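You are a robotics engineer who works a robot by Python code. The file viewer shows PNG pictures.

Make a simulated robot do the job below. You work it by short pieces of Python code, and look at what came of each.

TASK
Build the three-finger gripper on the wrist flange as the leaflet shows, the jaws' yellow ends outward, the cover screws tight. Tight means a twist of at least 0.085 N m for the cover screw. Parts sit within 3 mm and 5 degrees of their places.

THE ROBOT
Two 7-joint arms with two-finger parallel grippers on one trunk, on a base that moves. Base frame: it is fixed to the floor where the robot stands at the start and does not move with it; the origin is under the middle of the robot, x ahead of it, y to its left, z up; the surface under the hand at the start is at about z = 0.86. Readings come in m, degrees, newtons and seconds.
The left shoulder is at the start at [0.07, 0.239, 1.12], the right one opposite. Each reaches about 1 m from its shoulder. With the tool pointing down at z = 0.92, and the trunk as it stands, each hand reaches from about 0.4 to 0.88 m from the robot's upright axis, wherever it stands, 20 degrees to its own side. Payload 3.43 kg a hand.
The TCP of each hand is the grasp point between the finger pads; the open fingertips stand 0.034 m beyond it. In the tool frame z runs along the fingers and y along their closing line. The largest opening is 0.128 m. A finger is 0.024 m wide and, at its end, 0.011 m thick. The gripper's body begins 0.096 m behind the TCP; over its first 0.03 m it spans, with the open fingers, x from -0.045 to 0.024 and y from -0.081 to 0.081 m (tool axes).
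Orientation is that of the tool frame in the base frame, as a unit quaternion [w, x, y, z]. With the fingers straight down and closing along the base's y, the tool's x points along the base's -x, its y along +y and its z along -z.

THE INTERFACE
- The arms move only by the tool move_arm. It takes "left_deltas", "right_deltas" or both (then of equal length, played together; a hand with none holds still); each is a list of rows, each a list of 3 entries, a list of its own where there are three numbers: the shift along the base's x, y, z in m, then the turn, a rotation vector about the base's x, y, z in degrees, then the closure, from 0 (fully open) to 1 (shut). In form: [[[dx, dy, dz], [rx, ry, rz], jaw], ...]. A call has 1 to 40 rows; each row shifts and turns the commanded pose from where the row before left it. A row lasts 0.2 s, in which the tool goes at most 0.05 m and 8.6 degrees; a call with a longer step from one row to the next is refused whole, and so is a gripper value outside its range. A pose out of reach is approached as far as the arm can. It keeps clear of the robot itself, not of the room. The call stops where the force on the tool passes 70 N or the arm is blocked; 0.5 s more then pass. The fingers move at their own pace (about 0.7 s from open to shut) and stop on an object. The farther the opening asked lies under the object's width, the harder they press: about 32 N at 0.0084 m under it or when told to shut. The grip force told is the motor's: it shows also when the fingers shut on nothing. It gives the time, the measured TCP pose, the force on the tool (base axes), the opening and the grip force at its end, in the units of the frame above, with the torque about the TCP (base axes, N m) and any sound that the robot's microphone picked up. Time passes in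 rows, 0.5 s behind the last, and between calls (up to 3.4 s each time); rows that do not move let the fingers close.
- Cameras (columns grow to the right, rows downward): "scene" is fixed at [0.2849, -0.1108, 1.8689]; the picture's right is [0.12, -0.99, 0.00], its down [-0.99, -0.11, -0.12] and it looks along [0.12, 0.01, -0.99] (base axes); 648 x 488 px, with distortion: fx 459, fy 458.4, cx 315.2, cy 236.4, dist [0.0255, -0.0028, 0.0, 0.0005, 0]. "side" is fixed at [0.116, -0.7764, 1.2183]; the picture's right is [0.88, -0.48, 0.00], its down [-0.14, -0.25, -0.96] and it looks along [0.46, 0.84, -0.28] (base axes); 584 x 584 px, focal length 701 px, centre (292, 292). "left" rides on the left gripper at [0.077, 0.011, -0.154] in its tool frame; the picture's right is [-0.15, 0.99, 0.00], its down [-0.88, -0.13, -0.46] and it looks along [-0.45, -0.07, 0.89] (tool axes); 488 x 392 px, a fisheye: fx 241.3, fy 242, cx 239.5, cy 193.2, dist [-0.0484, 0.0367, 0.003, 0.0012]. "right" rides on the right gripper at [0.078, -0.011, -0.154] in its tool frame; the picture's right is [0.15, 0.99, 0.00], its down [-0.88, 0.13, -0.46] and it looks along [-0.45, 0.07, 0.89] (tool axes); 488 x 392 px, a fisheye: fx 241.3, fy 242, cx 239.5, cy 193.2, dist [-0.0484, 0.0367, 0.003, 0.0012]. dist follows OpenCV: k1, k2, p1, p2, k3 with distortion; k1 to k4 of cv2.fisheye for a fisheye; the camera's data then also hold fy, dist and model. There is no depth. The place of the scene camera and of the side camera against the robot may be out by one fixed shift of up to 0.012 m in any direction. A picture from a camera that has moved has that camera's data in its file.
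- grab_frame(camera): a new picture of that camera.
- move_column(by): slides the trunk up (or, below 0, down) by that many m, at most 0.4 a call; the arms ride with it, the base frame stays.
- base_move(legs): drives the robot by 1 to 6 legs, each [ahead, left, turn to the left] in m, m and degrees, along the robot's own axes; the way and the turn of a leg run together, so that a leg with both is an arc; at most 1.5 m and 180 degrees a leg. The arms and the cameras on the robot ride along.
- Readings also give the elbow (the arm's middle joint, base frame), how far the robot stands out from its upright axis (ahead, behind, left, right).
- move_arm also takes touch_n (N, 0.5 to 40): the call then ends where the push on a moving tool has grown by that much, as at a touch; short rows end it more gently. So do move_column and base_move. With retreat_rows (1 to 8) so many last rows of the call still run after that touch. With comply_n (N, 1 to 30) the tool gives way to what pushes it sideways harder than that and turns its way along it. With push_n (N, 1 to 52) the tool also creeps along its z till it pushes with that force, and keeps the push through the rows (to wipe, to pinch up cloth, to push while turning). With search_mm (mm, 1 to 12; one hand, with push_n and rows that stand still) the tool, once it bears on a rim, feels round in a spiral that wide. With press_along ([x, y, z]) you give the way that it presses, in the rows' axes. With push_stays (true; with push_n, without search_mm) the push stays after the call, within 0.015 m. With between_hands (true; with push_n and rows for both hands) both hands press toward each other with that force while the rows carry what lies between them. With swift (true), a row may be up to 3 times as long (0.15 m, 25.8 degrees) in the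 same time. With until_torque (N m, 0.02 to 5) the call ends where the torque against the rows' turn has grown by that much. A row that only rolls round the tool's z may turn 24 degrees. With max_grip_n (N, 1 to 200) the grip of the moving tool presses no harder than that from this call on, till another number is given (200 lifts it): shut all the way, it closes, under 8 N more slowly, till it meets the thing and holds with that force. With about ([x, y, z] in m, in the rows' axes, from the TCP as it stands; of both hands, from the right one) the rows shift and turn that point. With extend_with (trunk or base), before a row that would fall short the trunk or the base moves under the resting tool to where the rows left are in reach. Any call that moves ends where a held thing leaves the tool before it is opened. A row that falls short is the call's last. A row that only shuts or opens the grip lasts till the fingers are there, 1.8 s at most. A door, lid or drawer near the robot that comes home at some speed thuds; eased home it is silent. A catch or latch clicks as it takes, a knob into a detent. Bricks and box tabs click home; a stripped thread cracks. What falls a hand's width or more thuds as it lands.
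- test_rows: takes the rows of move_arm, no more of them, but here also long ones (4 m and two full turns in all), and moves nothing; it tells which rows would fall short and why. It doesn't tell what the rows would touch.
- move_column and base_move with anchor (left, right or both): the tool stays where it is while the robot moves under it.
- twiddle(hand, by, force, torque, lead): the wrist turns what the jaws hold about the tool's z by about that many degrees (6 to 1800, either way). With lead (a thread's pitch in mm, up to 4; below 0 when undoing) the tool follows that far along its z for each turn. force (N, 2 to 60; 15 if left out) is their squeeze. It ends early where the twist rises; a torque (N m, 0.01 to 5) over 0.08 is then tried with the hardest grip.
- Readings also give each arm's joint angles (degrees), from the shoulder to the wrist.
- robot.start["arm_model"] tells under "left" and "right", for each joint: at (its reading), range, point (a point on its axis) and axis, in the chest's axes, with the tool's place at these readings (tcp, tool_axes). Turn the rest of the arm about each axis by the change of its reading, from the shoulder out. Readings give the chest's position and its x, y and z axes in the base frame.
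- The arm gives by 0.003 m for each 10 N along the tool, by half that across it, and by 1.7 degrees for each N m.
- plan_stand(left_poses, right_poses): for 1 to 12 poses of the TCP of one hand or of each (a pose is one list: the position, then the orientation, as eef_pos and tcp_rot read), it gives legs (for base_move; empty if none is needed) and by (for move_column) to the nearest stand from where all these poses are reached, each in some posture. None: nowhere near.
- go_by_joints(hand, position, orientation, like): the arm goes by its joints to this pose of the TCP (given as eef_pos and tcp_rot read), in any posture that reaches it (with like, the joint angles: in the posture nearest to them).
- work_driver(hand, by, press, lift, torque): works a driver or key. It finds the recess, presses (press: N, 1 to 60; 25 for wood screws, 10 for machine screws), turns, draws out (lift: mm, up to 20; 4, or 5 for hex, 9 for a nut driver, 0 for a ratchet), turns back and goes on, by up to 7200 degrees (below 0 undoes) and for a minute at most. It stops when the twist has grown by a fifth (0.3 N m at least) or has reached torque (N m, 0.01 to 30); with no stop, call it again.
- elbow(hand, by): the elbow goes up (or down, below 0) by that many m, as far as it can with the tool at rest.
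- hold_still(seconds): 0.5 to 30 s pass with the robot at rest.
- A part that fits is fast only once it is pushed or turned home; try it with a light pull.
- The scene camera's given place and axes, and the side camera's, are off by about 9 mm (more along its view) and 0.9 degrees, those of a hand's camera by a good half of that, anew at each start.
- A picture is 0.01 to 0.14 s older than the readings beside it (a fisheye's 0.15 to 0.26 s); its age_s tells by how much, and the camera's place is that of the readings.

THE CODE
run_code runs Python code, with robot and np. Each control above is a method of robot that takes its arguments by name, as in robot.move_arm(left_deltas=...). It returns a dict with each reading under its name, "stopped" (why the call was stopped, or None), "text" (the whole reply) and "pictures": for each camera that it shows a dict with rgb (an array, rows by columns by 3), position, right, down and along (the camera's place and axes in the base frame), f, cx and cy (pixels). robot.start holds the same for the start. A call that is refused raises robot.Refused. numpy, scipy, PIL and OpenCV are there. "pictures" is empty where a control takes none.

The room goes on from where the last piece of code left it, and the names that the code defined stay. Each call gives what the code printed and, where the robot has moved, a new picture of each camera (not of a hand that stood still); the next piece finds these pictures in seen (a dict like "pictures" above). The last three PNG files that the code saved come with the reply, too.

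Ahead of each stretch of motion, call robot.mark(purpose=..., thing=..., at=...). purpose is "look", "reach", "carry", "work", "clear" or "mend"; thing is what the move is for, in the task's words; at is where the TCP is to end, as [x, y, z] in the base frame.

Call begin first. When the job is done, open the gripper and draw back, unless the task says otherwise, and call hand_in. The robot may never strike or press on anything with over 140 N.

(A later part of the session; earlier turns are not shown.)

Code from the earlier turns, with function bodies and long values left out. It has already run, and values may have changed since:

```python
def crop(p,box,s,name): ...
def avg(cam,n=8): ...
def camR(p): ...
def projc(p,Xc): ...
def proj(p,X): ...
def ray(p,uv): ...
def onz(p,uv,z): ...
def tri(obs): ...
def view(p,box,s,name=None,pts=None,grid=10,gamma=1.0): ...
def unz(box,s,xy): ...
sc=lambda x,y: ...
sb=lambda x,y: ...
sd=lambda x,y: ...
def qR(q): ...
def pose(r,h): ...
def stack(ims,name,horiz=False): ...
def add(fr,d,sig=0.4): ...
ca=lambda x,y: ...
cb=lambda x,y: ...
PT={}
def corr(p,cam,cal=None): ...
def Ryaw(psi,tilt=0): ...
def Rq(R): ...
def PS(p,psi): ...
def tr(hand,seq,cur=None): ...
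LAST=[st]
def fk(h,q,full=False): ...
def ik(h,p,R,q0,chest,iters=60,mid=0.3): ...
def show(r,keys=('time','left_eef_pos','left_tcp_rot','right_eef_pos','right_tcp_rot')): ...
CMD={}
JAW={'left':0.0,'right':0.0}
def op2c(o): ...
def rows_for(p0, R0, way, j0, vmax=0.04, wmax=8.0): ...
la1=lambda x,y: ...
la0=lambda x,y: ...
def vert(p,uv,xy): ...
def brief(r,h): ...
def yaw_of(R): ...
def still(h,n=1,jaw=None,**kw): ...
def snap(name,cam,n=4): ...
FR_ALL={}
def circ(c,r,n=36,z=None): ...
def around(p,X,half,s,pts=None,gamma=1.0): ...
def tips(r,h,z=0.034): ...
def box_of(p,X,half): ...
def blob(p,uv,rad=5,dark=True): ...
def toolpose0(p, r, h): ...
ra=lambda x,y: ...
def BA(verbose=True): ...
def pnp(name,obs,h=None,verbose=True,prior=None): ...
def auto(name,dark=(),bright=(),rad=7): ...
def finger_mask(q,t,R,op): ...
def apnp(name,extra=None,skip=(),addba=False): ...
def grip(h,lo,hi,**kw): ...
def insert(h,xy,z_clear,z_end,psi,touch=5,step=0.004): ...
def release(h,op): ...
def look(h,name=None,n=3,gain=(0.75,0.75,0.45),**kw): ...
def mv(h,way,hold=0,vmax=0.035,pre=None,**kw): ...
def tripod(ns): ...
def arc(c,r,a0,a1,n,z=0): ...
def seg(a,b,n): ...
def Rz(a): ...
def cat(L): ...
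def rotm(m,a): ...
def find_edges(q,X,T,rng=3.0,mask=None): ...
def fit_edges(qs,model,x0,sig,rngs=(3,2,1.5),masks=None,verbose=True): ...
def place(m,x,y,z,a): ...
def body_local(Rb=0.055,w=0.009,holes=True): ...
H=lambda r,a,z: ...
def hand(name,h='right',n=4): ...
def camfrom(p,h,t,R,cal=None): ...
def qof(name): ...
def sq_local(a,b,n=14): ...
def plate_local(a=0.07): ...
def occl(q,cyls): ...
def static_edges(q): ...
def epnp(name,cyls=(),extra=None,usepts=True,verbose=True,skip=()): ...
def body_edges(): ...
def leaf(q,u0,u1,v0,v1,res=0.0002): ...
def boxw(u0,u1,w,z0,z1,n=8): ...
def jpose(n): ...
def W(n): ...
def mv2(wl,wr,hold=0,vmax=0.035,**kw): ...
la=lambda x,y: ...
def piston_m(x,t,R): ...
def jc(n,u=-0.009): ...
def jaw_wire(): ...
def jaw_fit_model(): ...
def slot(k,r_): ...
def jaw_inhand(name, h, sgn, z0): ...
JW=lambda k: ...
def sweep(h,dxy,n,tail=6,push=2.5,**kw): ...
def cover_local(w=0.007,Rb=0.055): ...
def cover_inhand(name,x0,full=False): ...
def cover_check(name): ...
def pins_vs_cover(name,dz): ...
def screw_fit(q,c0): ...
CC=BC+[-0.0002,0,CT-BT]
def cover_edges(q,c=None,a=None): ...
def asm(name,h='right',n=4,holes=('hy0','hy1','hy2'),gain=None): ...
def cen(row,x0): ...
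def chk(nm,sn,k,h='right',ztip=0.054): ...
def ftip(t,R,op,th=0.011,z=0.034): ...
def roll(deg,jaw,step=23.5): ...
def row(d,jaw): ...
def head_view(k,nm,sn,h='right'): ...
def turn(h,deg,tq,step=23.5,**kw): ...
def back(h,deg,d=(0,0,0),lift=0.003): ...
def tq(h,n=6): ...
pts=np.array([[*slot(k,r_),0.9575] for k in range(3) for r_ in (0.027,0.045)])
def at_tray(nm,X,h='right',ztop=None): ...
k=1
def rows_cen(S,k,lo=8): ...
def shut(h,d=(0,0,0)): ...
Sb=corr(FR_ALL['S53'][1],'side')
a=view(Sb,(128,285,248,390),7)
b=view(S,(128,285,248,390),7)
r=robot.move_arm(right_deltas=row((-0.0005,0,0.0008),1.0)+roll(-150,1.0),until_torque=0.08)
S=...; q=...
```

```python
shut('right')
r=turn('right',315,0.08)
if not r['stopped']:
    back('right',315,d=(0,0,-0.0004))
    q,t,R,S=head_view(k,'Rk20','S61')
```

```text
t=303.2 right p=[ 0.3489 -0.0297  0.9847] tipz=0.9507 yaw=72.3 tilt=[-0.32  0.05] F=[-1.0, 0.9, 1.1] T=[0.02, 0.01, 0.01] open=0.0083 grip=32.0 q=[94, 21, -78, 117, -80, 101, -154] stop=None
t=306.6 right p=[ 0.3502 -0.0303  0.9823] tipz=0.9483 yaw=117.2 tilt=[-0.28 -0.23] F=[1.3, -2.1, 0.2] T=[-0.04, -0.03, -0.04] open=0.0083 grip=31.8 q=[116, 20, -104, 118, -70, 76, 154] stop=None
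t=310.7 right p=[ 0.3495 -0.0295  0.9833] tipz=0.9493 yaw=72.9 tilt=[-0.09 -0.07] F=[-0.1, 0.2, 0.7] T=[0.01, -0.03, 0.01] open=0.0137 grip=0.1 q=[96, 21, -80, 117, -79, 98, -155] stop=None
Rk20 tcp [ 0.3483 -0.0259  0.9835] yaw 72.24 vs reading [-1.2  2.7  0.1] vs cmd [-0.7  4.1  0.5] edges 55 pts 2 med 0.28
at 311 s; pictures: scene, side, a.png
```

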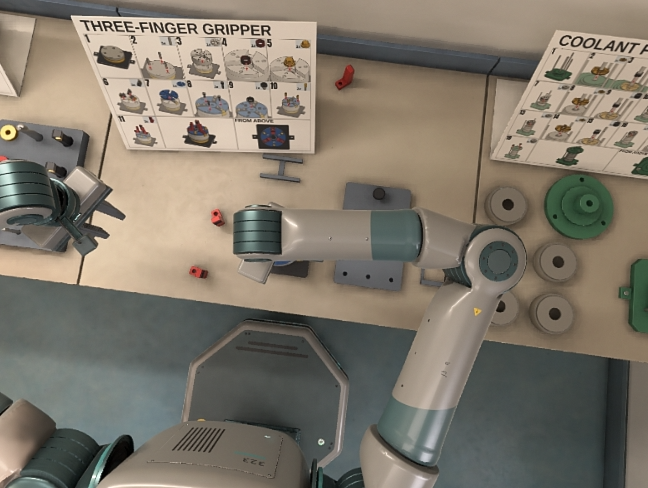

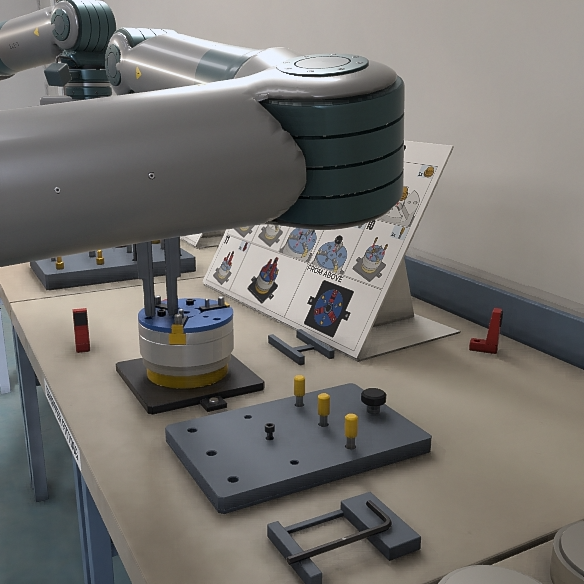

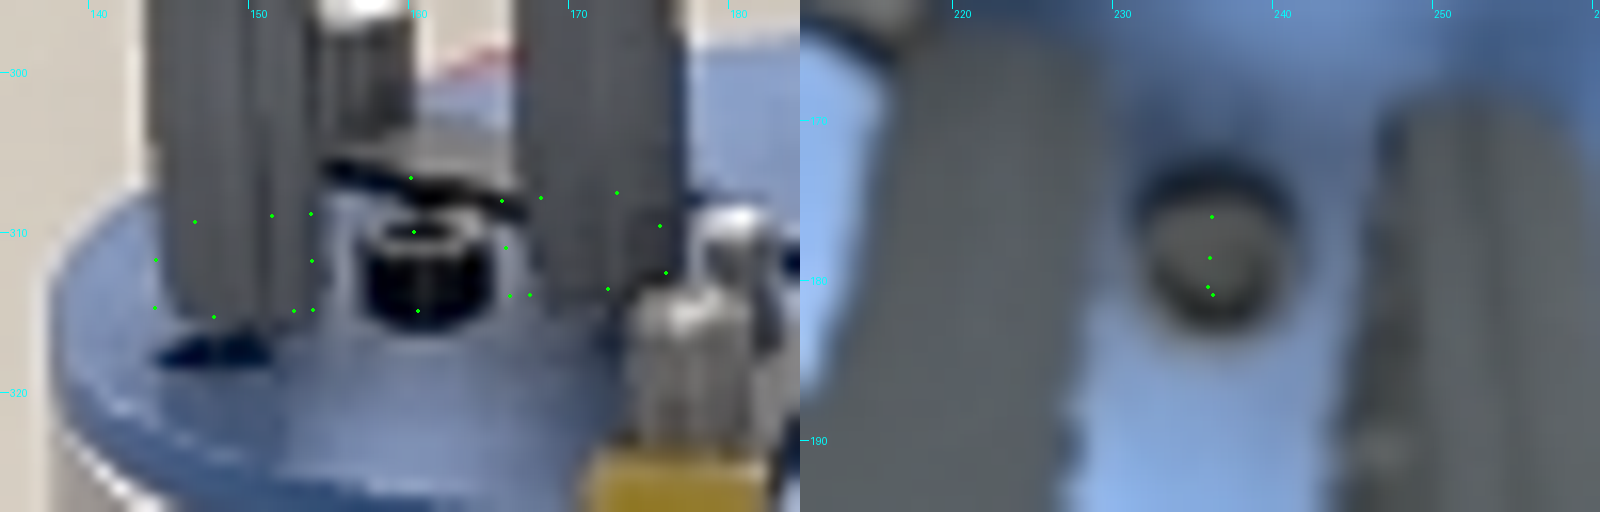

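```python
def final(h,fast=150,slow=165):
    shut(h)
    r=robot.move_arm(**{h+'_deltas':roll(-fast,1.0)+roll(-slow,1.0,5.0)},until_torque=0.09); LAST[0]=r; brief(r,h)
    if r['stopped']:
        for i in range(3):
            r=robot.move_arm(**{h+'_deltas':roll(-5,1.0,1.7)}); LAST[0]=r; brief(r,h)
            if r[h+'_wrist_torque'][2]>=0.125: break
    return r
r=final('right')
q,t,R,S=head_view(k,'Rk21','S62')
```

```text
t=311.2 right p=[ 0.3492 -0.0297  0.9834] tipz=0.9494 yaw=72.3 tilt=[-0.09 -0.07] F=[1.1, 0.4, -0.1] T=[0.02, -0.03, -0.01] open=0.0079 grip=32.3 q=[96, 21, -80, 118, -79, 98, -155] stop=None
t=317.9 right p=[ 0.349  -0.0298  0.984 ] tipz=0.9500 yaw=170.1 tilt=[-0.08  0.35] F=[0.0, 1.3, 0.2] T=[0.02, 0.02, -0.05] open=0.0076 grip=31.9 q=[114, 21, -102, 117, -71, 78, 102] stop=stopped in row 31 (right hand): the torque grew by the amount asked; the commanded pose is now the measured one
   stopped in row 31 (right hand): the torque grew by the amount asked; the commanded pose is now the measured one
t=318.8 right p=[ 0.3491 -0.0299  0.984 ] tipz=0.9500 yaw=166.4 tilt=[0.07 0.57] F=[-0.7, 0.1, 2.0] T=[0.04, 0.0, 0.14] open=0.0075 grip=31.8 q=[114, 21, -102, 117, -70, 77, 105] stop=None
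Rk21 tcp [ 0.3478 -0.0264  0.9825] yaw 166.58 vs reading [-1.2  2.7 -1.2] vs cmd [-1.2  3.6 -0.5] edges 71 pts 3 med 0.14
at 319 s; pictures: scene, right, side, a.png
```

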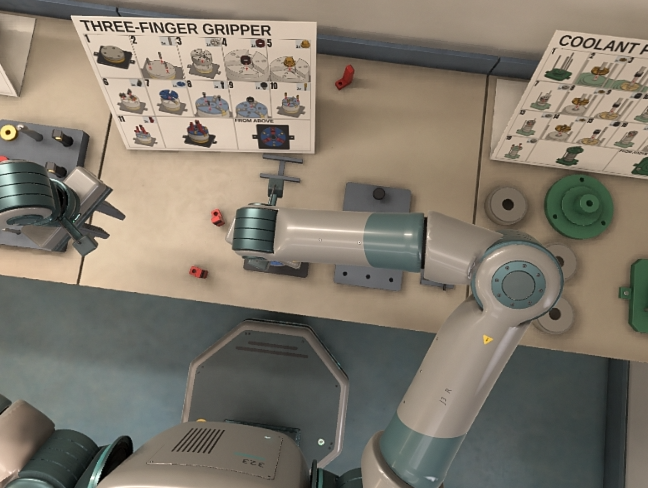

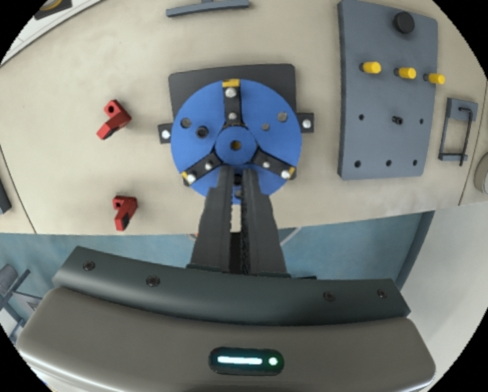

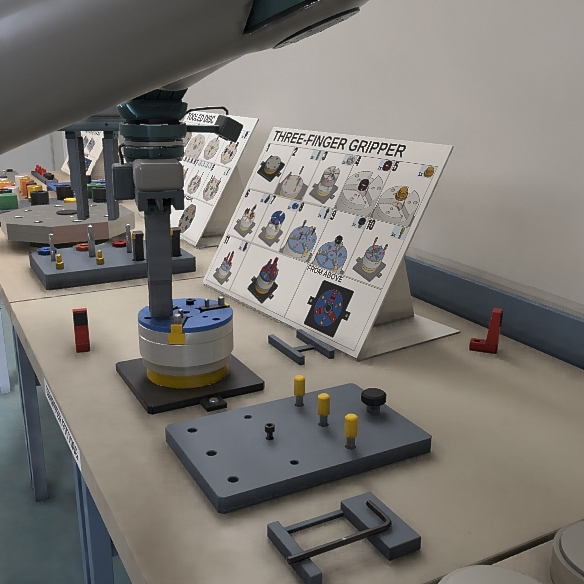

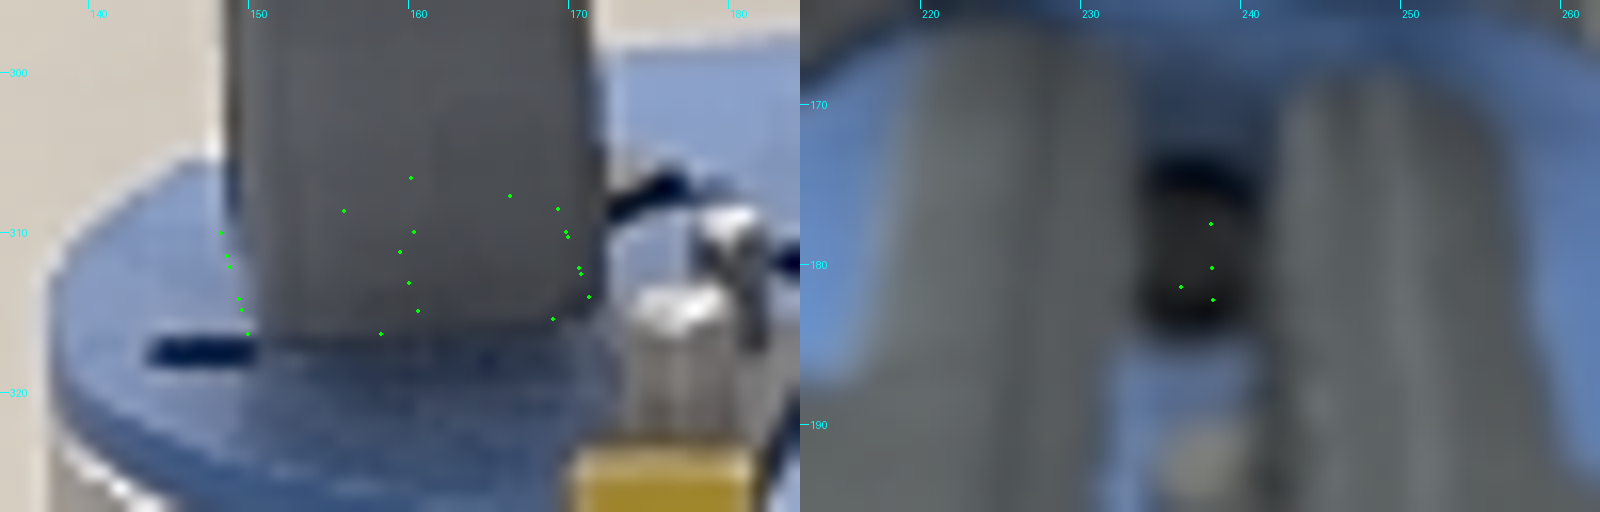

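```python
CMD['right']=[np.array([0.3490,-0.0299,0.9838]),Ryaw(165.5)]
robot.mark(purpose='clear',thing='second cover screw',at=[0.349,-0.03,1.0])
release('right',0.0140)
robot.mark(purpose='reach',thing='third cover screw',at=[0.3847,-0.2292,0.917])
r=mv('right',[((0.349,-0.030,1.002),-190,None),((0.365,-0.115,1.010),-110,op2c(0.022)),((0.382,-0.215,0.985),-25,None),((0.3845,-0.2297,0.950),0,None),((0.3845,-0.2297,0.930),0,None,0.008)],hold=1)
X=np.array([*PT['scr2'][:2],0.8897]); q,t,R=at_tray('Rs5',X)
Xf=screw_fit(q,X); o=R.T@(Xf-t); print('screw in tool mm',np.round(o*1e3,1))
```

```text
t=319.4 right p=[ 0.3488 -0.0301  0.984 ] tipz=0.9500 yaw=165.7 tilt=[0.01 0.11] F=[-0.8, -1.6, 4.6] T=[0.01, -0.01, -0.01] open=0.0133 grip=0.1 q=[114, 21, -102, 117, -71, 77, 106] stop=None
t=326.2 right p=[ 0.3838 -0.2311  0.9281] tipz=0.8941 yaw=-0.1 tilt=[ 0.23 -0.11] F=[0.6, -0.1, 0.9] T=[0.04, 0.0, 0.01] open=0.0214 grip=0.1 q=[95, 49, -88, 122, -85, 93, -107] stop=None
   meas-cmd mm [-0.7 -1.4 -1.9]
Rs5 tcp [ 0.3832 -0.2308  0.9279] yaw 0.03 vs reading [-0.3  0.1 -0.4] vs cmd [-1.3 -1.1 -2.1] edges 40 pts 4 med 0.09
fit [ 0.3847 -0.2293  0.8897] n 14 med res px 0.15
screw in tool mm [-1.5  1.5 38.2]
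at 326 s; pictures: scene, right, side, a.png
```

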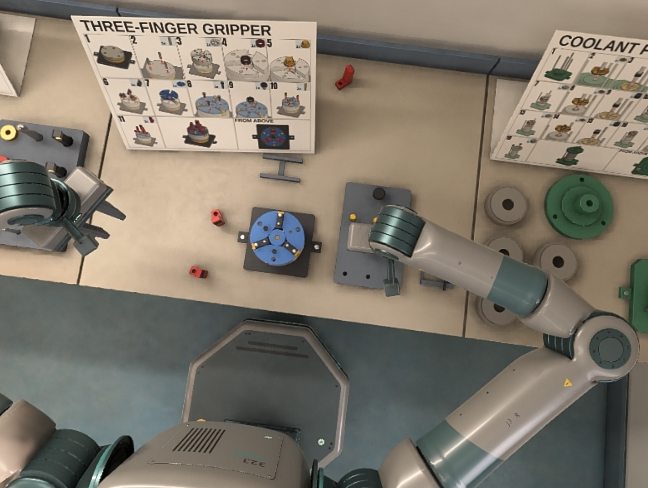

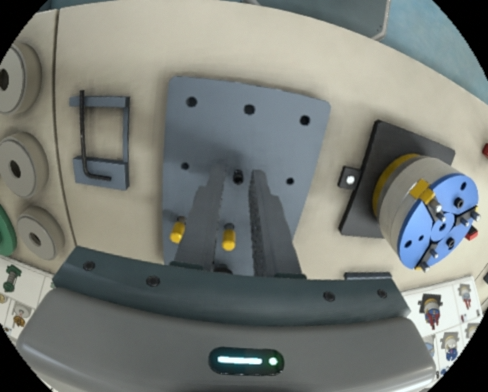

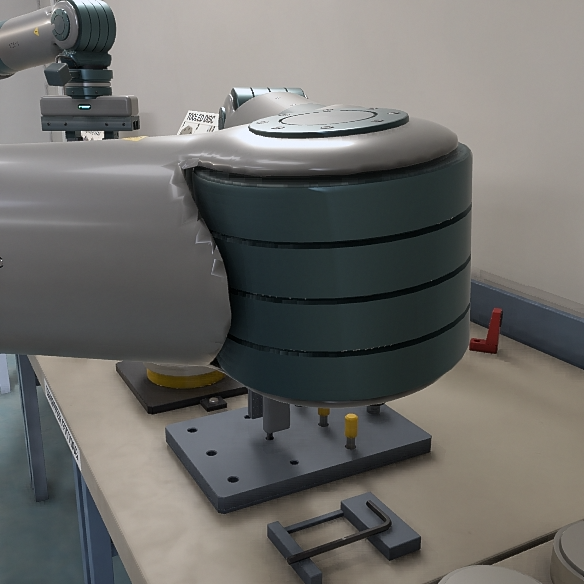

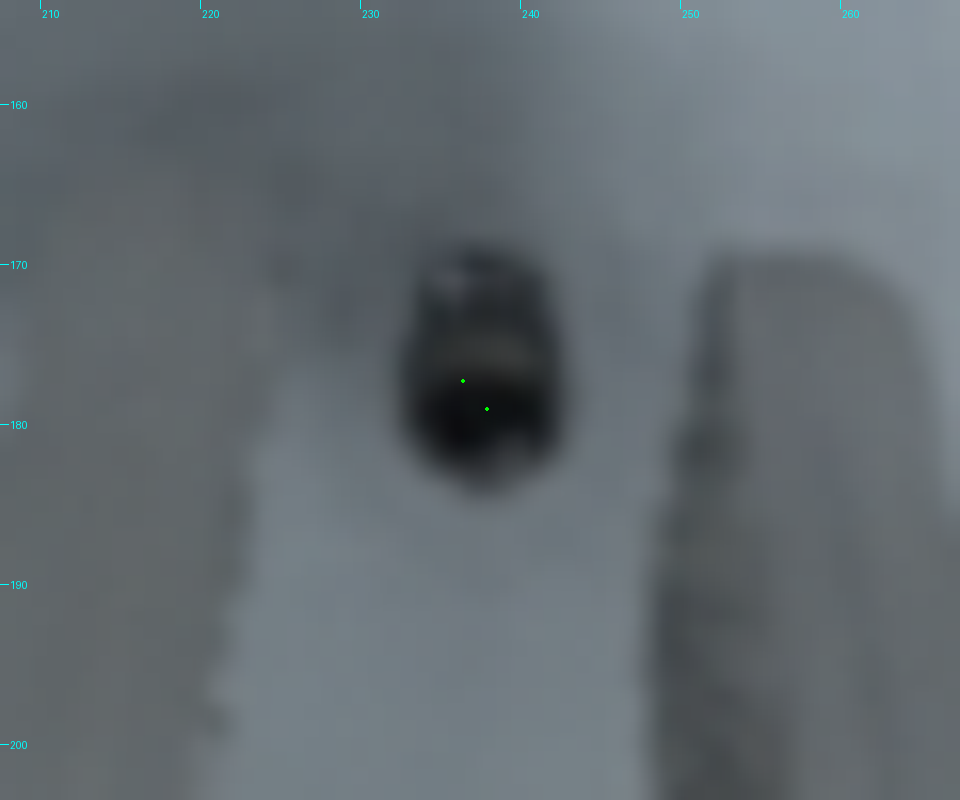

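```python
r=mv('right',[((0.3852,-0.2292,0.9178),0,None,0.0065)],hold=1)
q,t,R=at_tray('Rs6',X)
Xf=screw_fit(q,X); o=R.T@(Xf-t); print('screw in tool mm',np.round(o*1e3,1))
if abs(o[0])<0.0009 and abs(o[1])<0.0016 and 0.026<o[2]<0.0295:
    grip('right',0.007,0.011)
    q,t,R=at_tray('Rs7',X)
```

```text
t=327.1 right p=[ 0.3858 -0.2283  0.915 ] tipz=0.8810 yaw=-0.1 tilt=[ 0.23 -0.  ] F=[0.3, -0.3, 1.3] T=[0.02, -0.02, -0.01] open=0.0214 grip=0.0 q=[93, 49, -88, 122, -86, 92, -107] stop=None
   meas-cmd mm [ 0.6  0.9 -2.8]
Rs6 tcp [ 0.3848 -0.2287  0.9161] yaw 0.03 vs reading [ 0.2 -0.6  1.4] vs cmd [-0.4  0.5 -1.7] edges 40 pts 4 med 0.12
fit [ 0.3845 -0.2293  0.8897] n 14 med res px 0.1
screw in tool mm [ 0.3 -0.7 26.4]
t=327.6 right p=[ 0.3858 -0.2283  0.915 ] tipz=0.8810 yaw=0.3 tilt=[0.23 0.12] F=[-0.3, -0.4, 0.0] T=[-0.02, 0.02, 0.03] open=0.0083 grip=31.7 q=[93, 49, -88, 122, -86, 92, -107] stop=None
Rs7 tcp [ 0.3852 -0.2287  0.9153] yaw 0.47 vs reading [-0.8 -0.3 -0.4] vs cmd [-0.   0.5 -2.5] edges 40 pts 4 med 0.13
at 328 s; pictures: scene, right, side, a.png
```

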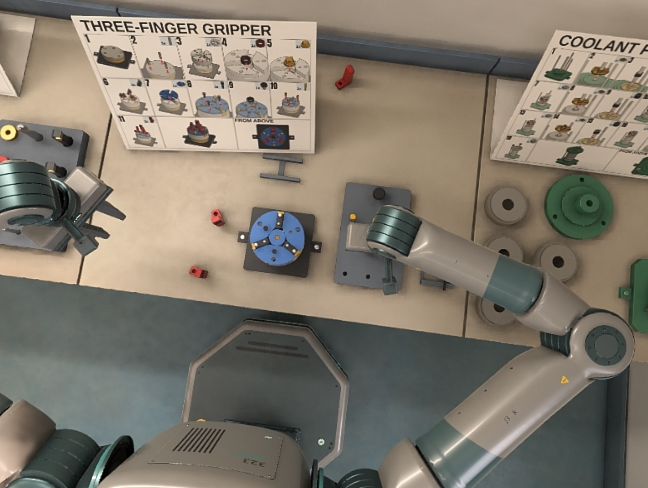

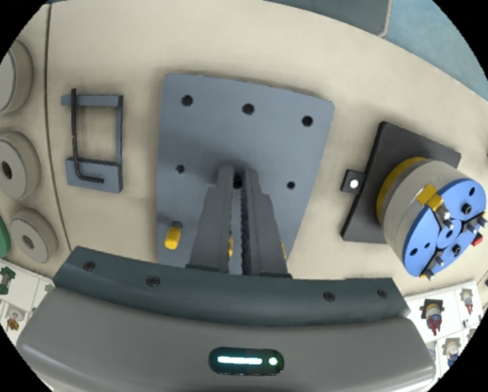

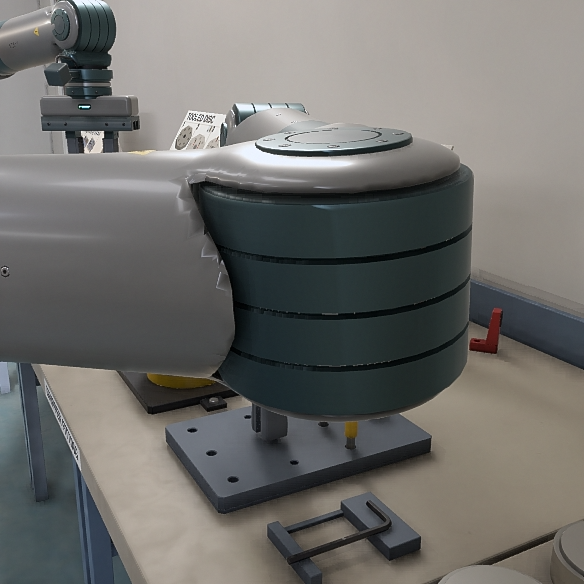

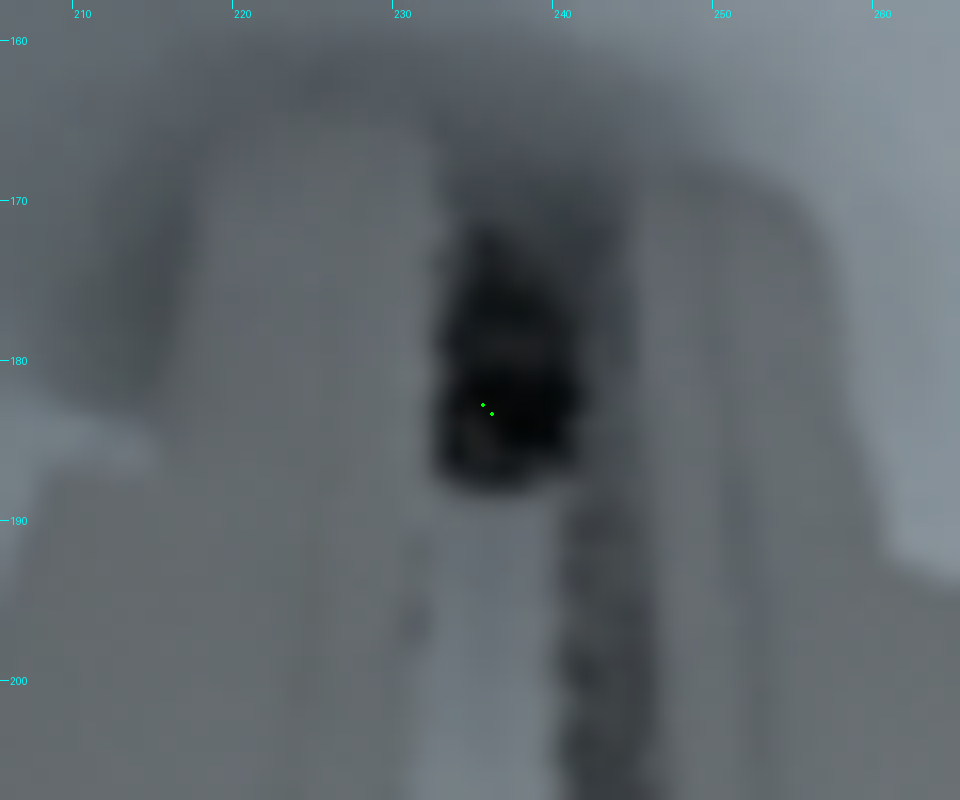

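```python
k=2
robot.mark(purpose='carry',thing='third cover screw',at=[0.3915,-0.054,0.982])
c=CMD['right'][0].copy()
r=mv('right',[((c[0],c[1],0.938),0,None,0.012),((0.385,-0.220,0.985),0,None),((0.388,-0.135,1.018),0,None),((0.3900,-0.060,1.018),0,None),((0.3900,-0.0555,1.010),0,None),((0.3900,-0.0555,1.001),0,None,0.005)],hold=1)
q,t,R,S=chk('Rk22','S63',k,ztip=0.052); rows_cen(S,k,8)
Sb=corr(FR_ALL['S50'][1],'side')
around(S,CC,(55,22),14,gamma=0.8).save('b.png')
```

```text
t=331.4 right p=[ 0.3883 -0.056   0.9975] tipz=0.9635 yaw=0.3 tilt=[0.23 0.12] F=[0.8, -0.3, -0.3] T=[-0.02, 0.03, -0.01] open=0.0083 grip=32.0 q=[101, 25, -85, 112, -77, 95, -92] stop=None
   meas-cmd mm [-1.7 -0.5 -3.5]
Rk22 tcp [ 0.388  -0.0542  0.9986] yaw 0.5 vs reading [-0.5  1.7  0.7] vs cmd [-2.   1.3 -2.4] edges 66 pts 4 med 0.12
307 [203.53   6.82]
308 [203.26   2.81]
309 [204.36   8.  ]
310 [203.86   6.94]
311 [202.64   4.29]
312 [202.66   4.49]
313 [203.31   3.18]
314 [203.09   3.83]
315 [203.29   3.83]
316 [204.18   5.54]
317 [203.75   1.9 ]
at 331 s; pictures: scene, right, side, a.png, b.png
```

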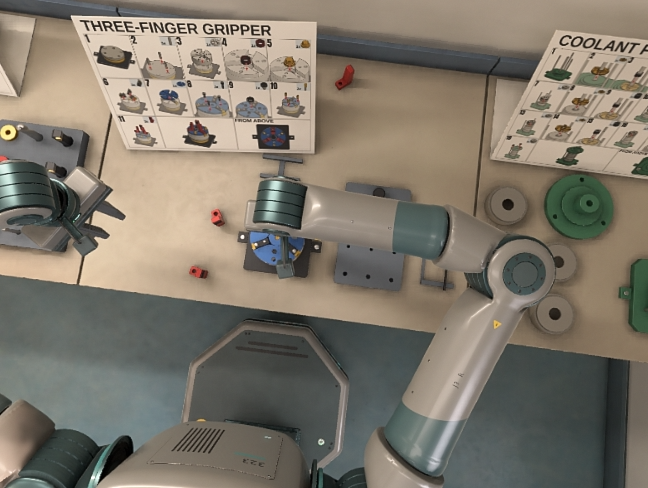

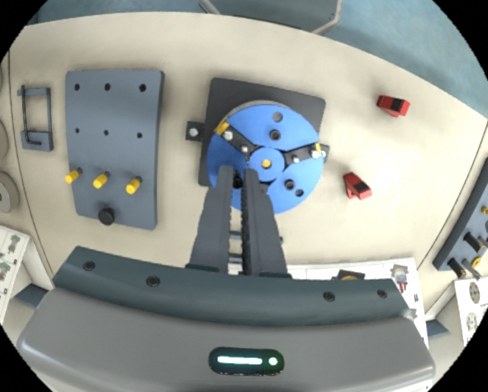

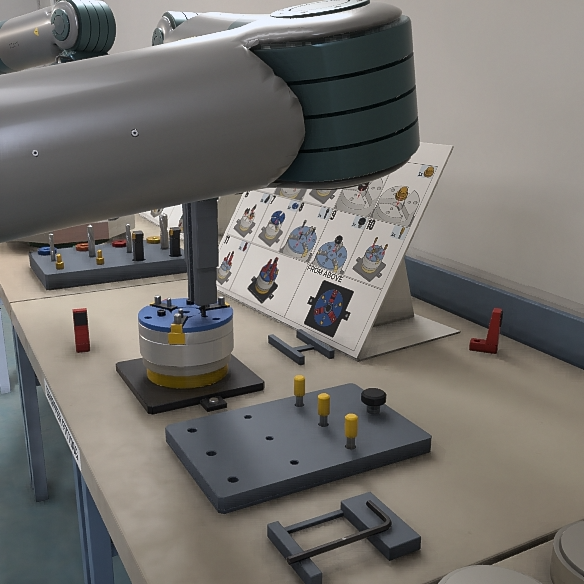

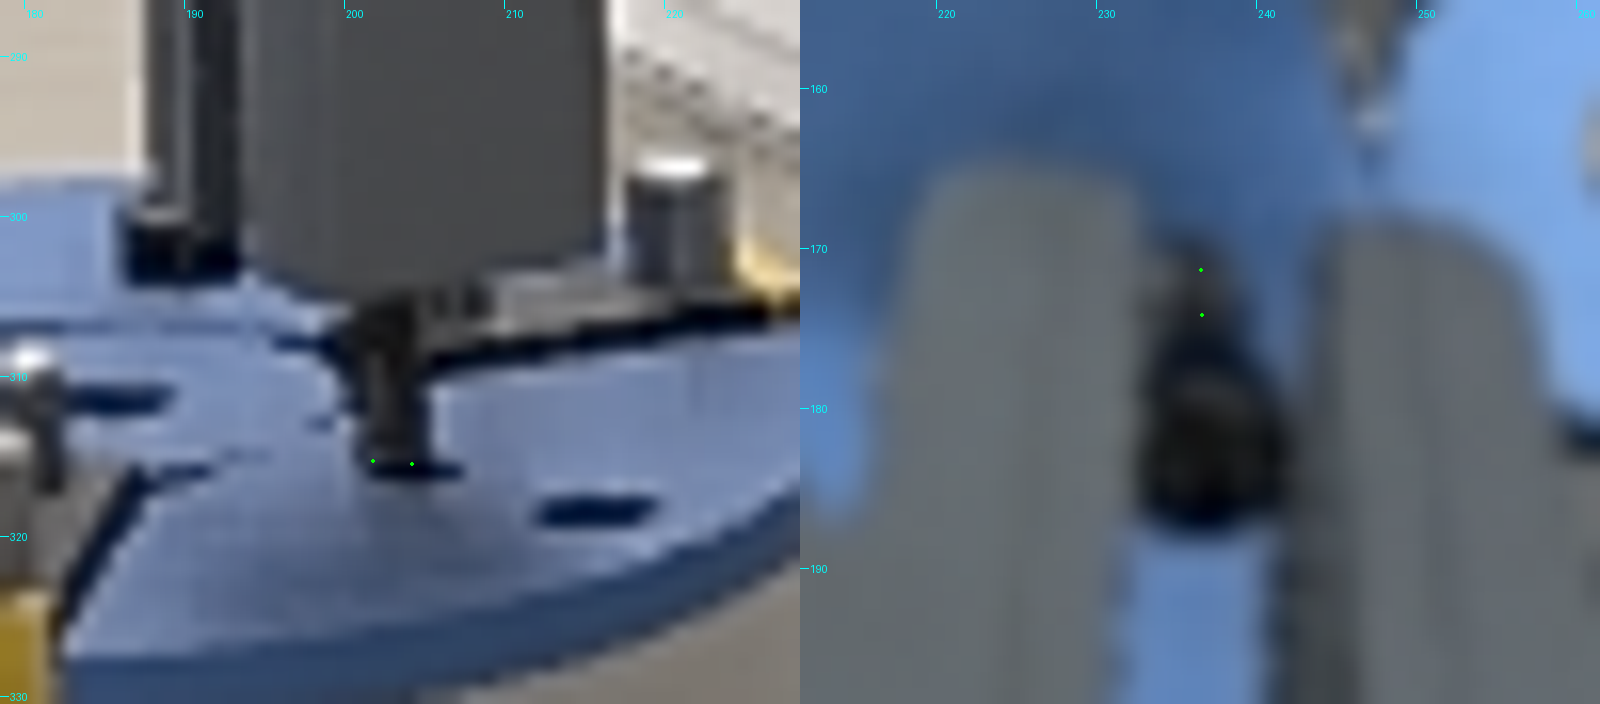

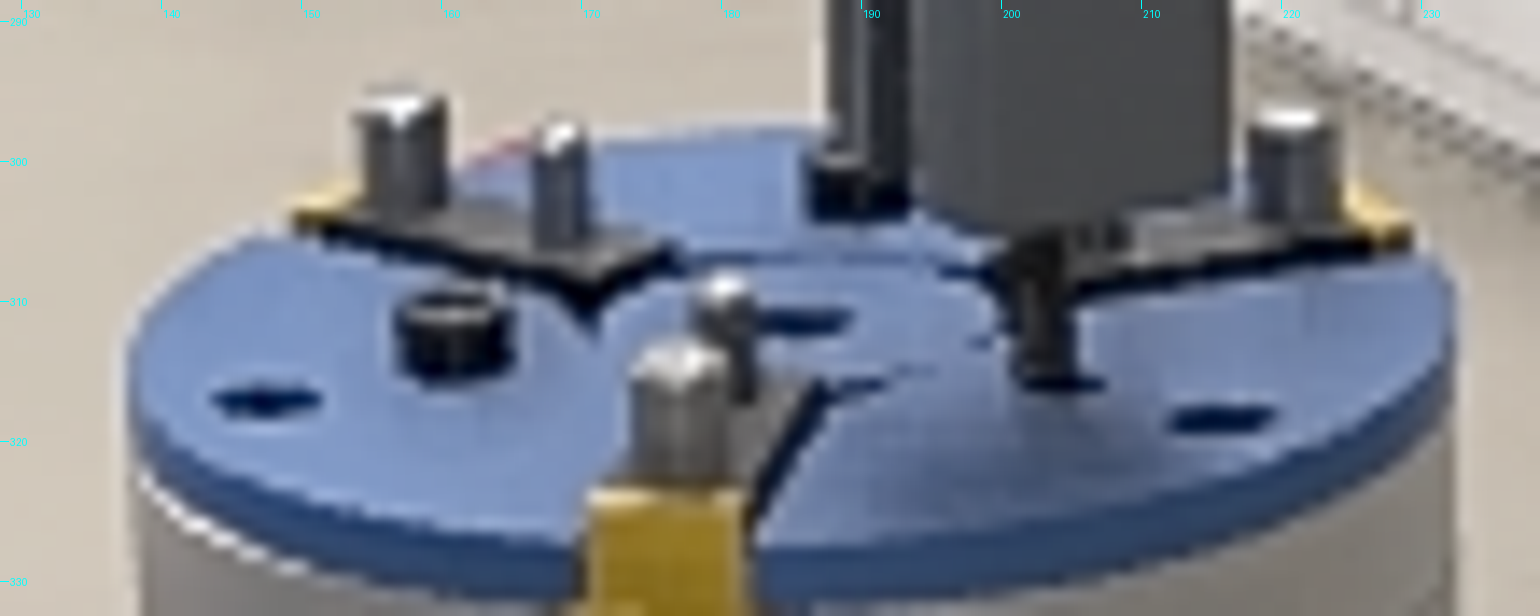

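```python
c=CMD['right'][0].copy()
mv('right',[((c[0]+0.0019,c[1],c[2]+0.0003),0,None)],hold=1)
q,t,R,S=chk('Rk23','S64',k,ztip=0.052); rows_cen(S,k,4)
```

```text
t=332.0 right p=[ 0.3898 -0.055   1.    ] tipz=0.9660 yaw=0.3 tilt=[0.11 0.11] F=[-0.5, 0.5, 0.7] T=[0.01, 0.03, -0.03] open=0.0083 grip=31.6 q=[101, 25, -85, 112, -77, 95, -93] stop=None
   meas-cmd mm [-2.1  0.5 -1.3]
Rk23 tcp [ 0.3894 -0.0541  0.9989] yaw 0.43 vs reading [-1.1  1.  -0.4] vs cmd [-2.5  1.4 -2.4] edges 66 pts 4 med 0.18
311 [203.18   5.05]
312 [203.39   4.41]
313 [204.16   3.26]
314 [204.23   3.55]
315 [204.43   3.28]
316 [204.66   4.63]
317 [204.54   1.78]
at 332 s; pictures: scene, side, a.png
```

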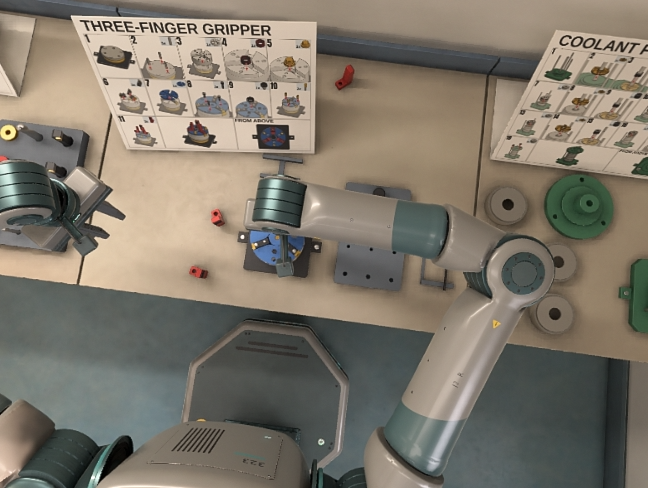

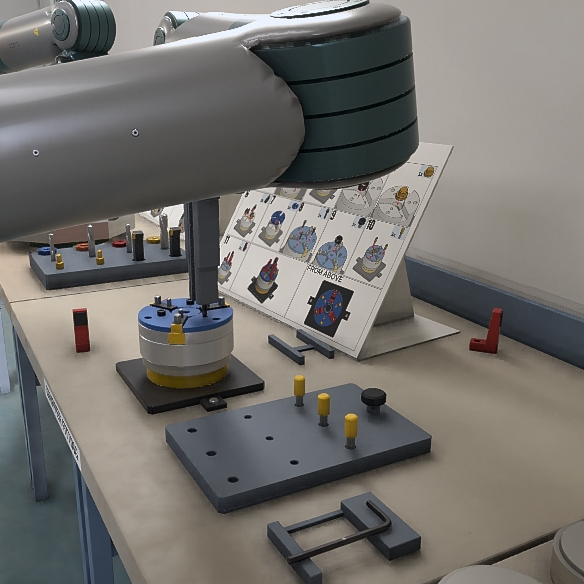

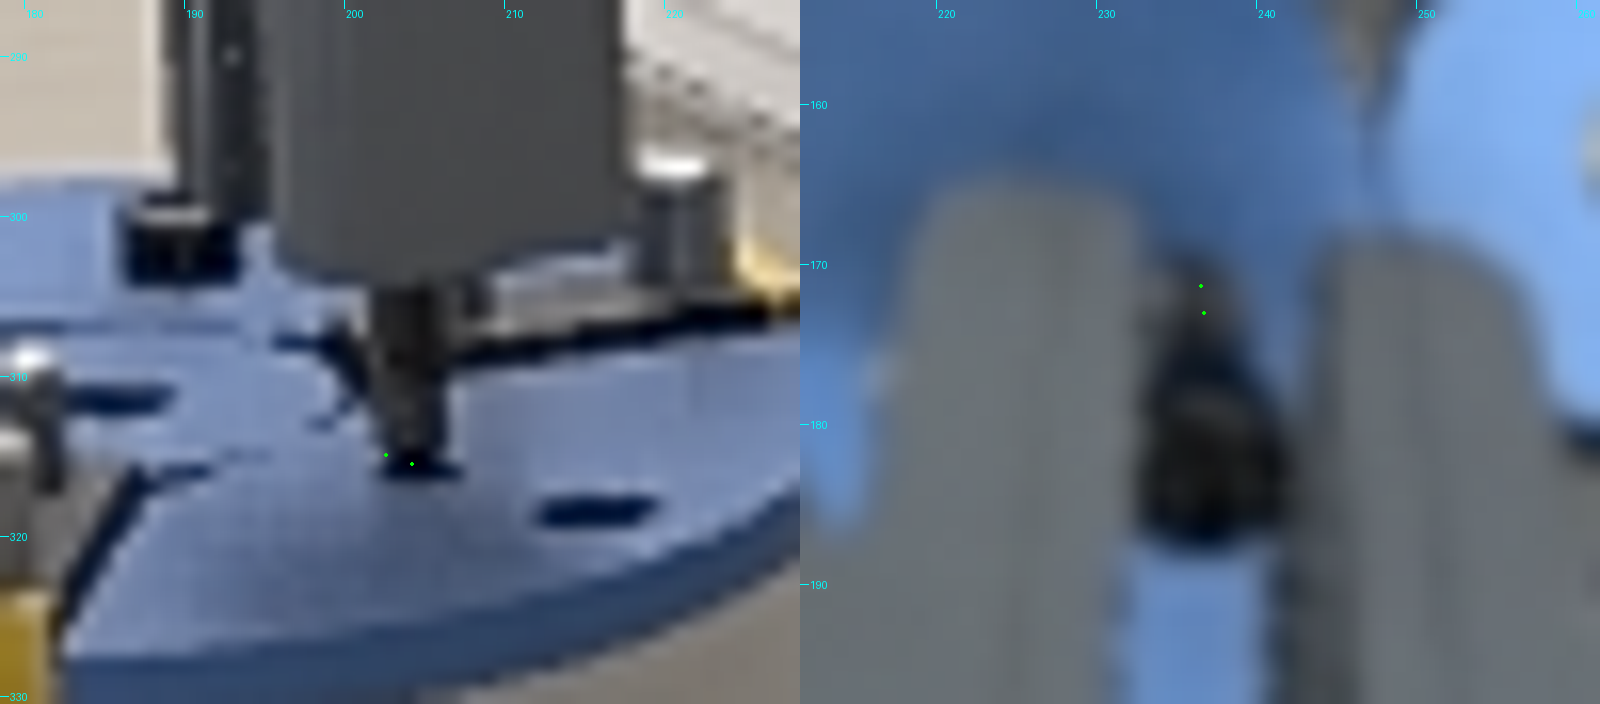

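```python
c=CMD['right'][0].copy()
r=mv('right',[((c[0]+0.0005,c[1]-0.0002,c[2]-0.0005),0,None),((c[0]+0.0008,c[1]-0.0002,0.9865),0,None,0.0025),((c[0]+0.0014,c[1]-0.0002,0.9820),0,None,0.001)],touch_n=5)
q,t,R,S=chk('Rk24','S65',k,ztip=0.026)
```

```text
t=333.3 right p=[ 0.3924 -0.0565  0.9983] tipz=0.9643 yaw=0.3 tilt=[0.23 0.12] F=[0.9, 0.4, -0.3] T=[0.02, 0.02, 0.01] open=0.0083 grip=32.3 q=[101, 25, -85, 112, -78, 95, -93] stop=stopped in row 4 (right hand): the force on the tool changed by as much as was asked; the commanded pose now lies on the row's line, as far along as the tool got
   stopped in row 4 (right hand): the force on the tool changed by as much as was asked; the commanded pose now lies on the row's line, as far along as the tool got
   meas-cmd mm [-0.9 -0.8 16.3]
Rk24 tcp [ 0.391  -0.0548  0.9969] yaw 0.57 vs reading [-1.4  1.8 -0.9] vs cmd [-2.3  0.9 -1.4] edges 66 pts 4 med 0.23
at 333 s; pictures: scene, side, a.png
```

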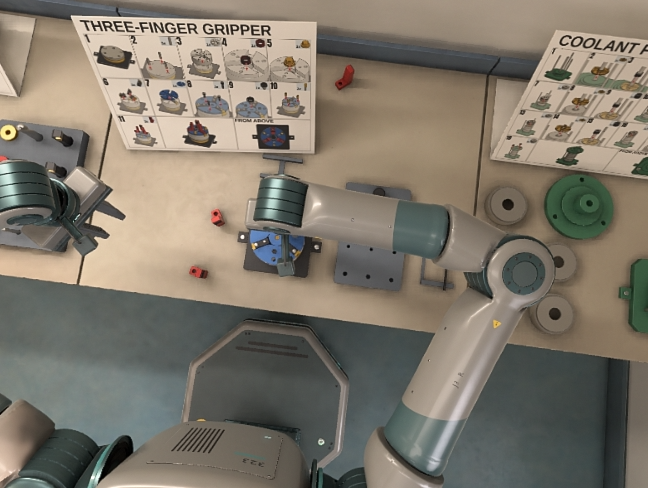

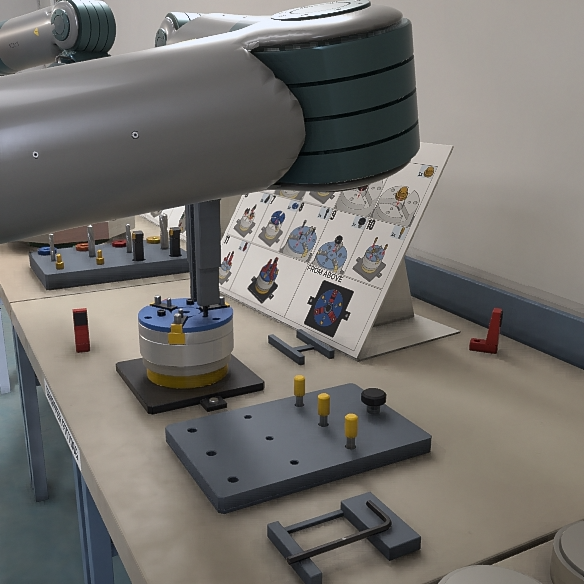

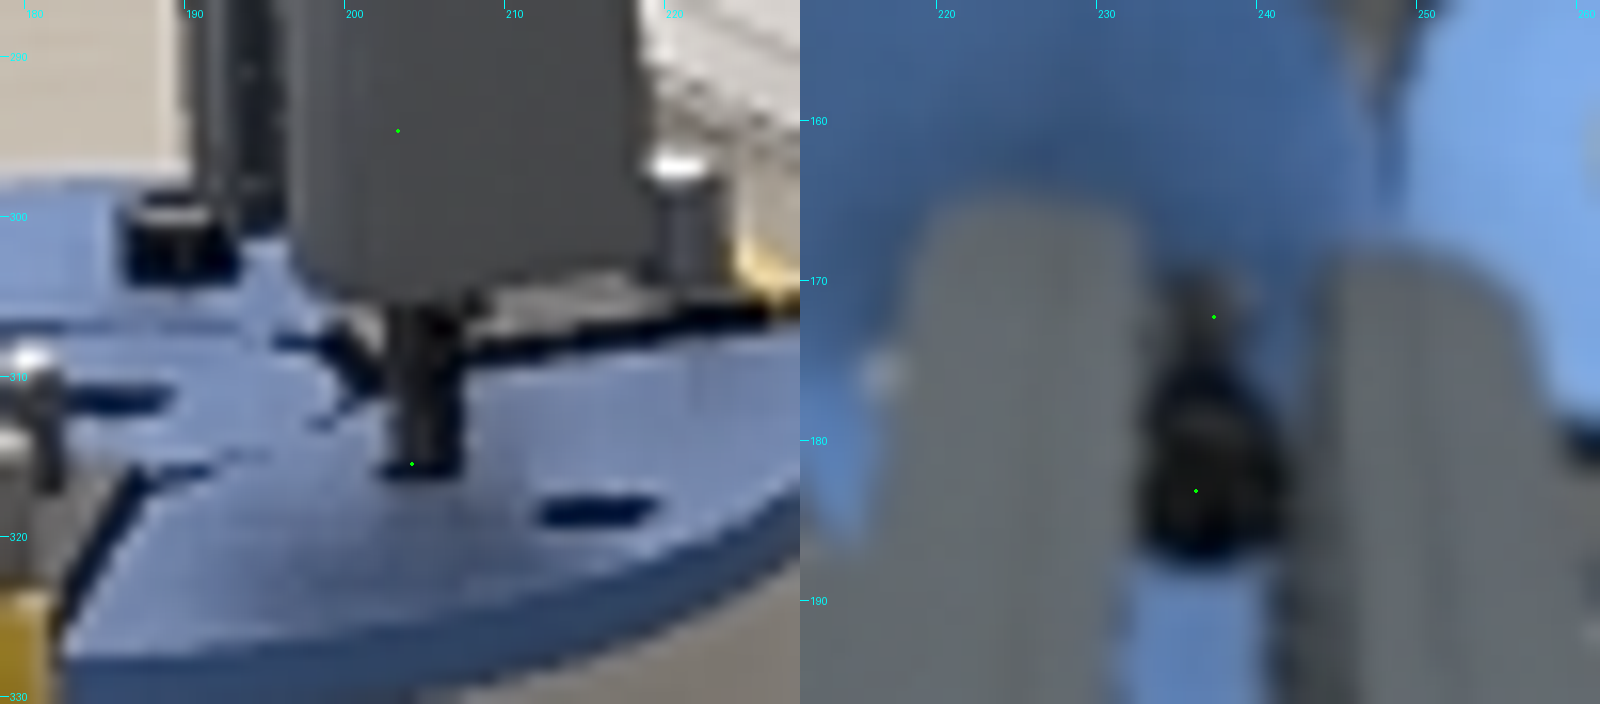

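```python
CMD['right'][0][0]=0.3925
r=sweep('right',(-0.0007,0.0009),5,tail=7,push=2.5)
q,t,R,S=chk('Rk25','S66',k,ztip=0.026)
```

```text
t=336.0 right p=[ 0.3902 -0.0555  0.99  ] tipz=0.9560 yaw=0.5 tilt=[0.34 0.  ] F=[0.8, 0.8, 1.9] T=[0.11, -0.04, -0.03] open=0.0083 grip=31.7 q=[100, 25, -85, 112, -78, 94, -92] stop=None
Rk25 tcp [ 0.3896 -0.0542  0.991 ] yaw 0.48 vs reading [-1.4  0.8  1. ] vs cmd [-2.2  0.6  1.7] edges 67 pts 4 med 0.13
at 336 s; pictures: scene, right, side, a.png
```

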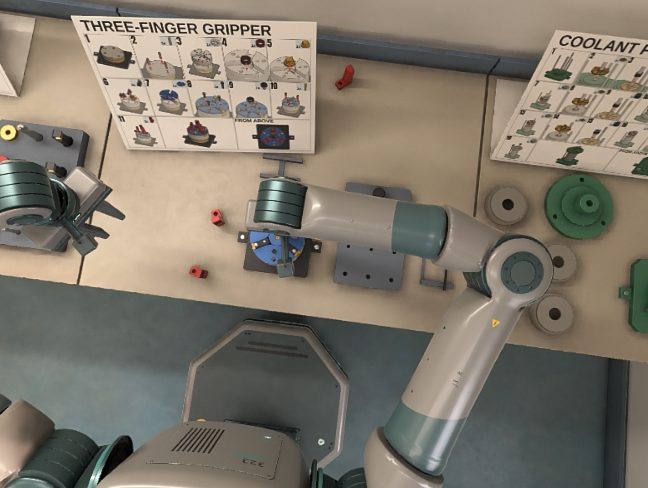

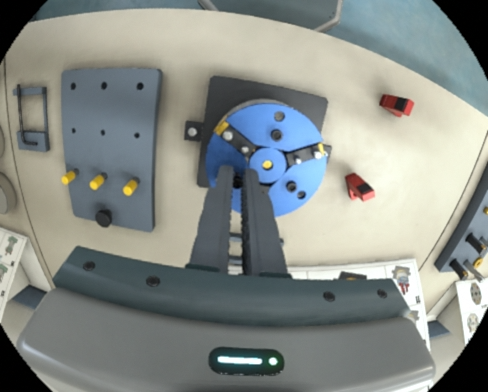

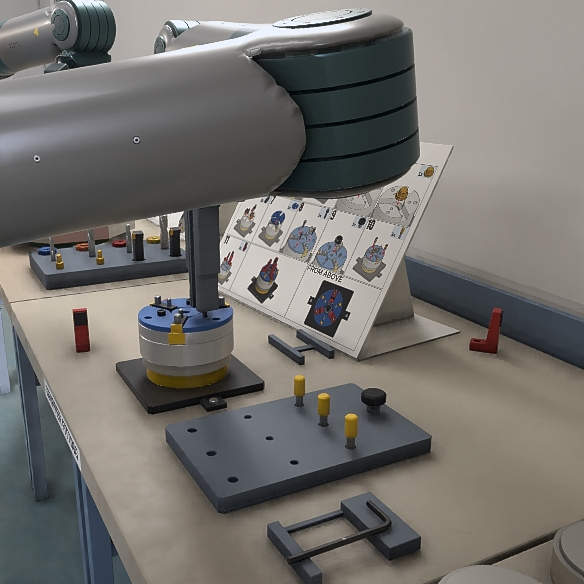

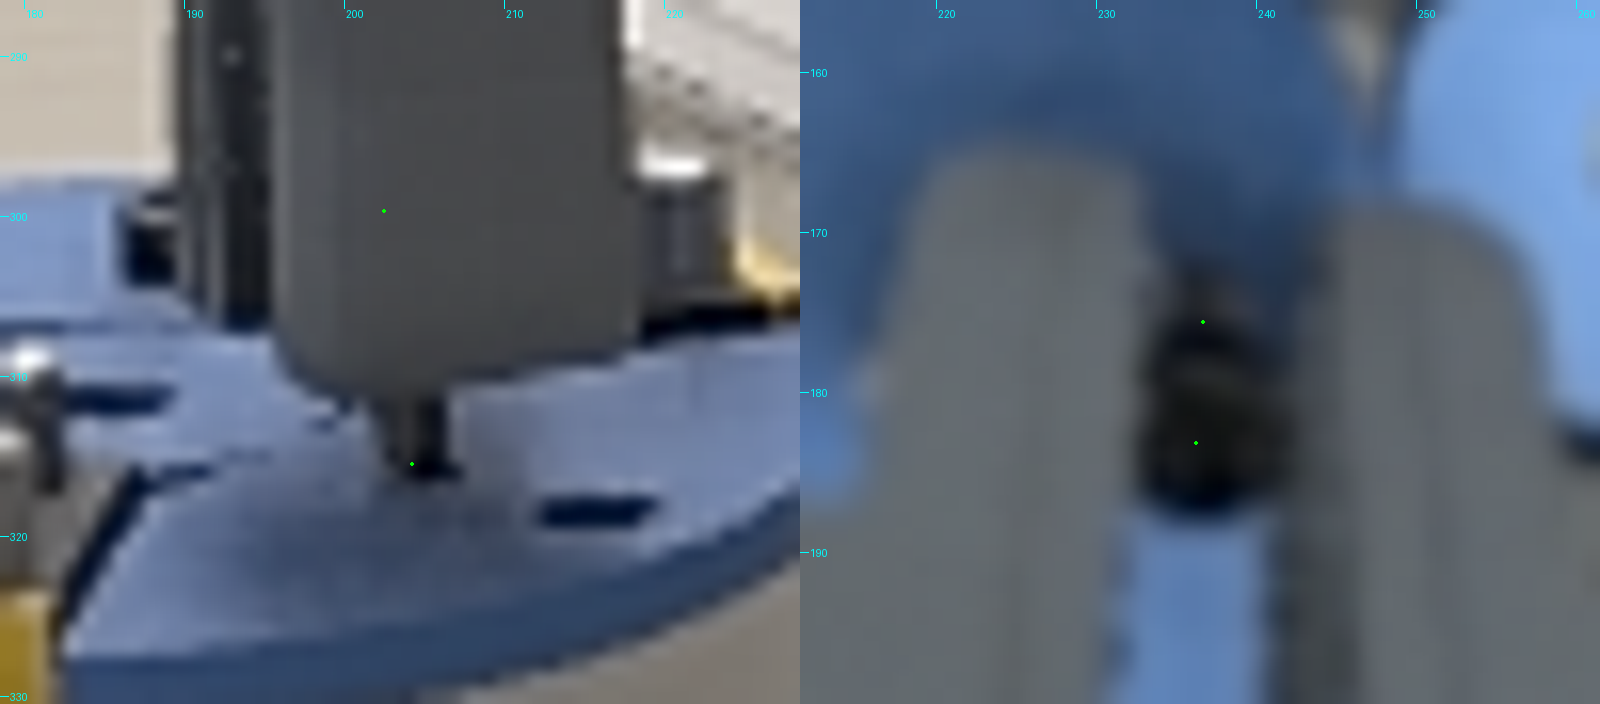

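```python
r=sweep('right',(0.0009,0.0005),4,tail=5,push=4)
q,t,R,S=chk('Rk26','S67',k,ztip=0.026)
```

```text
t=338.0 right p=[ 0.3924 -0.0559  0.9819] tipz=0.9479 yaw=0.5 tilt=[0.23 0.12] F=[-0.4, 0.3, 3.3] T=[-0.03, 0.04, -0.01] open=0.0083 grip=31.8 q=[99, 25, -86, 112, -79, 94, -92] stop=None
Rk26 tcp [ 0.3904 -0.0536  0.9823] yaw 0.5 vs reading [-2.1  2.1  0.5] vs cmd [-2.3  0.7  1.7] edges 67 pts 4 med 0.12
at 338 s; pictures: scene, right, side, a.png
```

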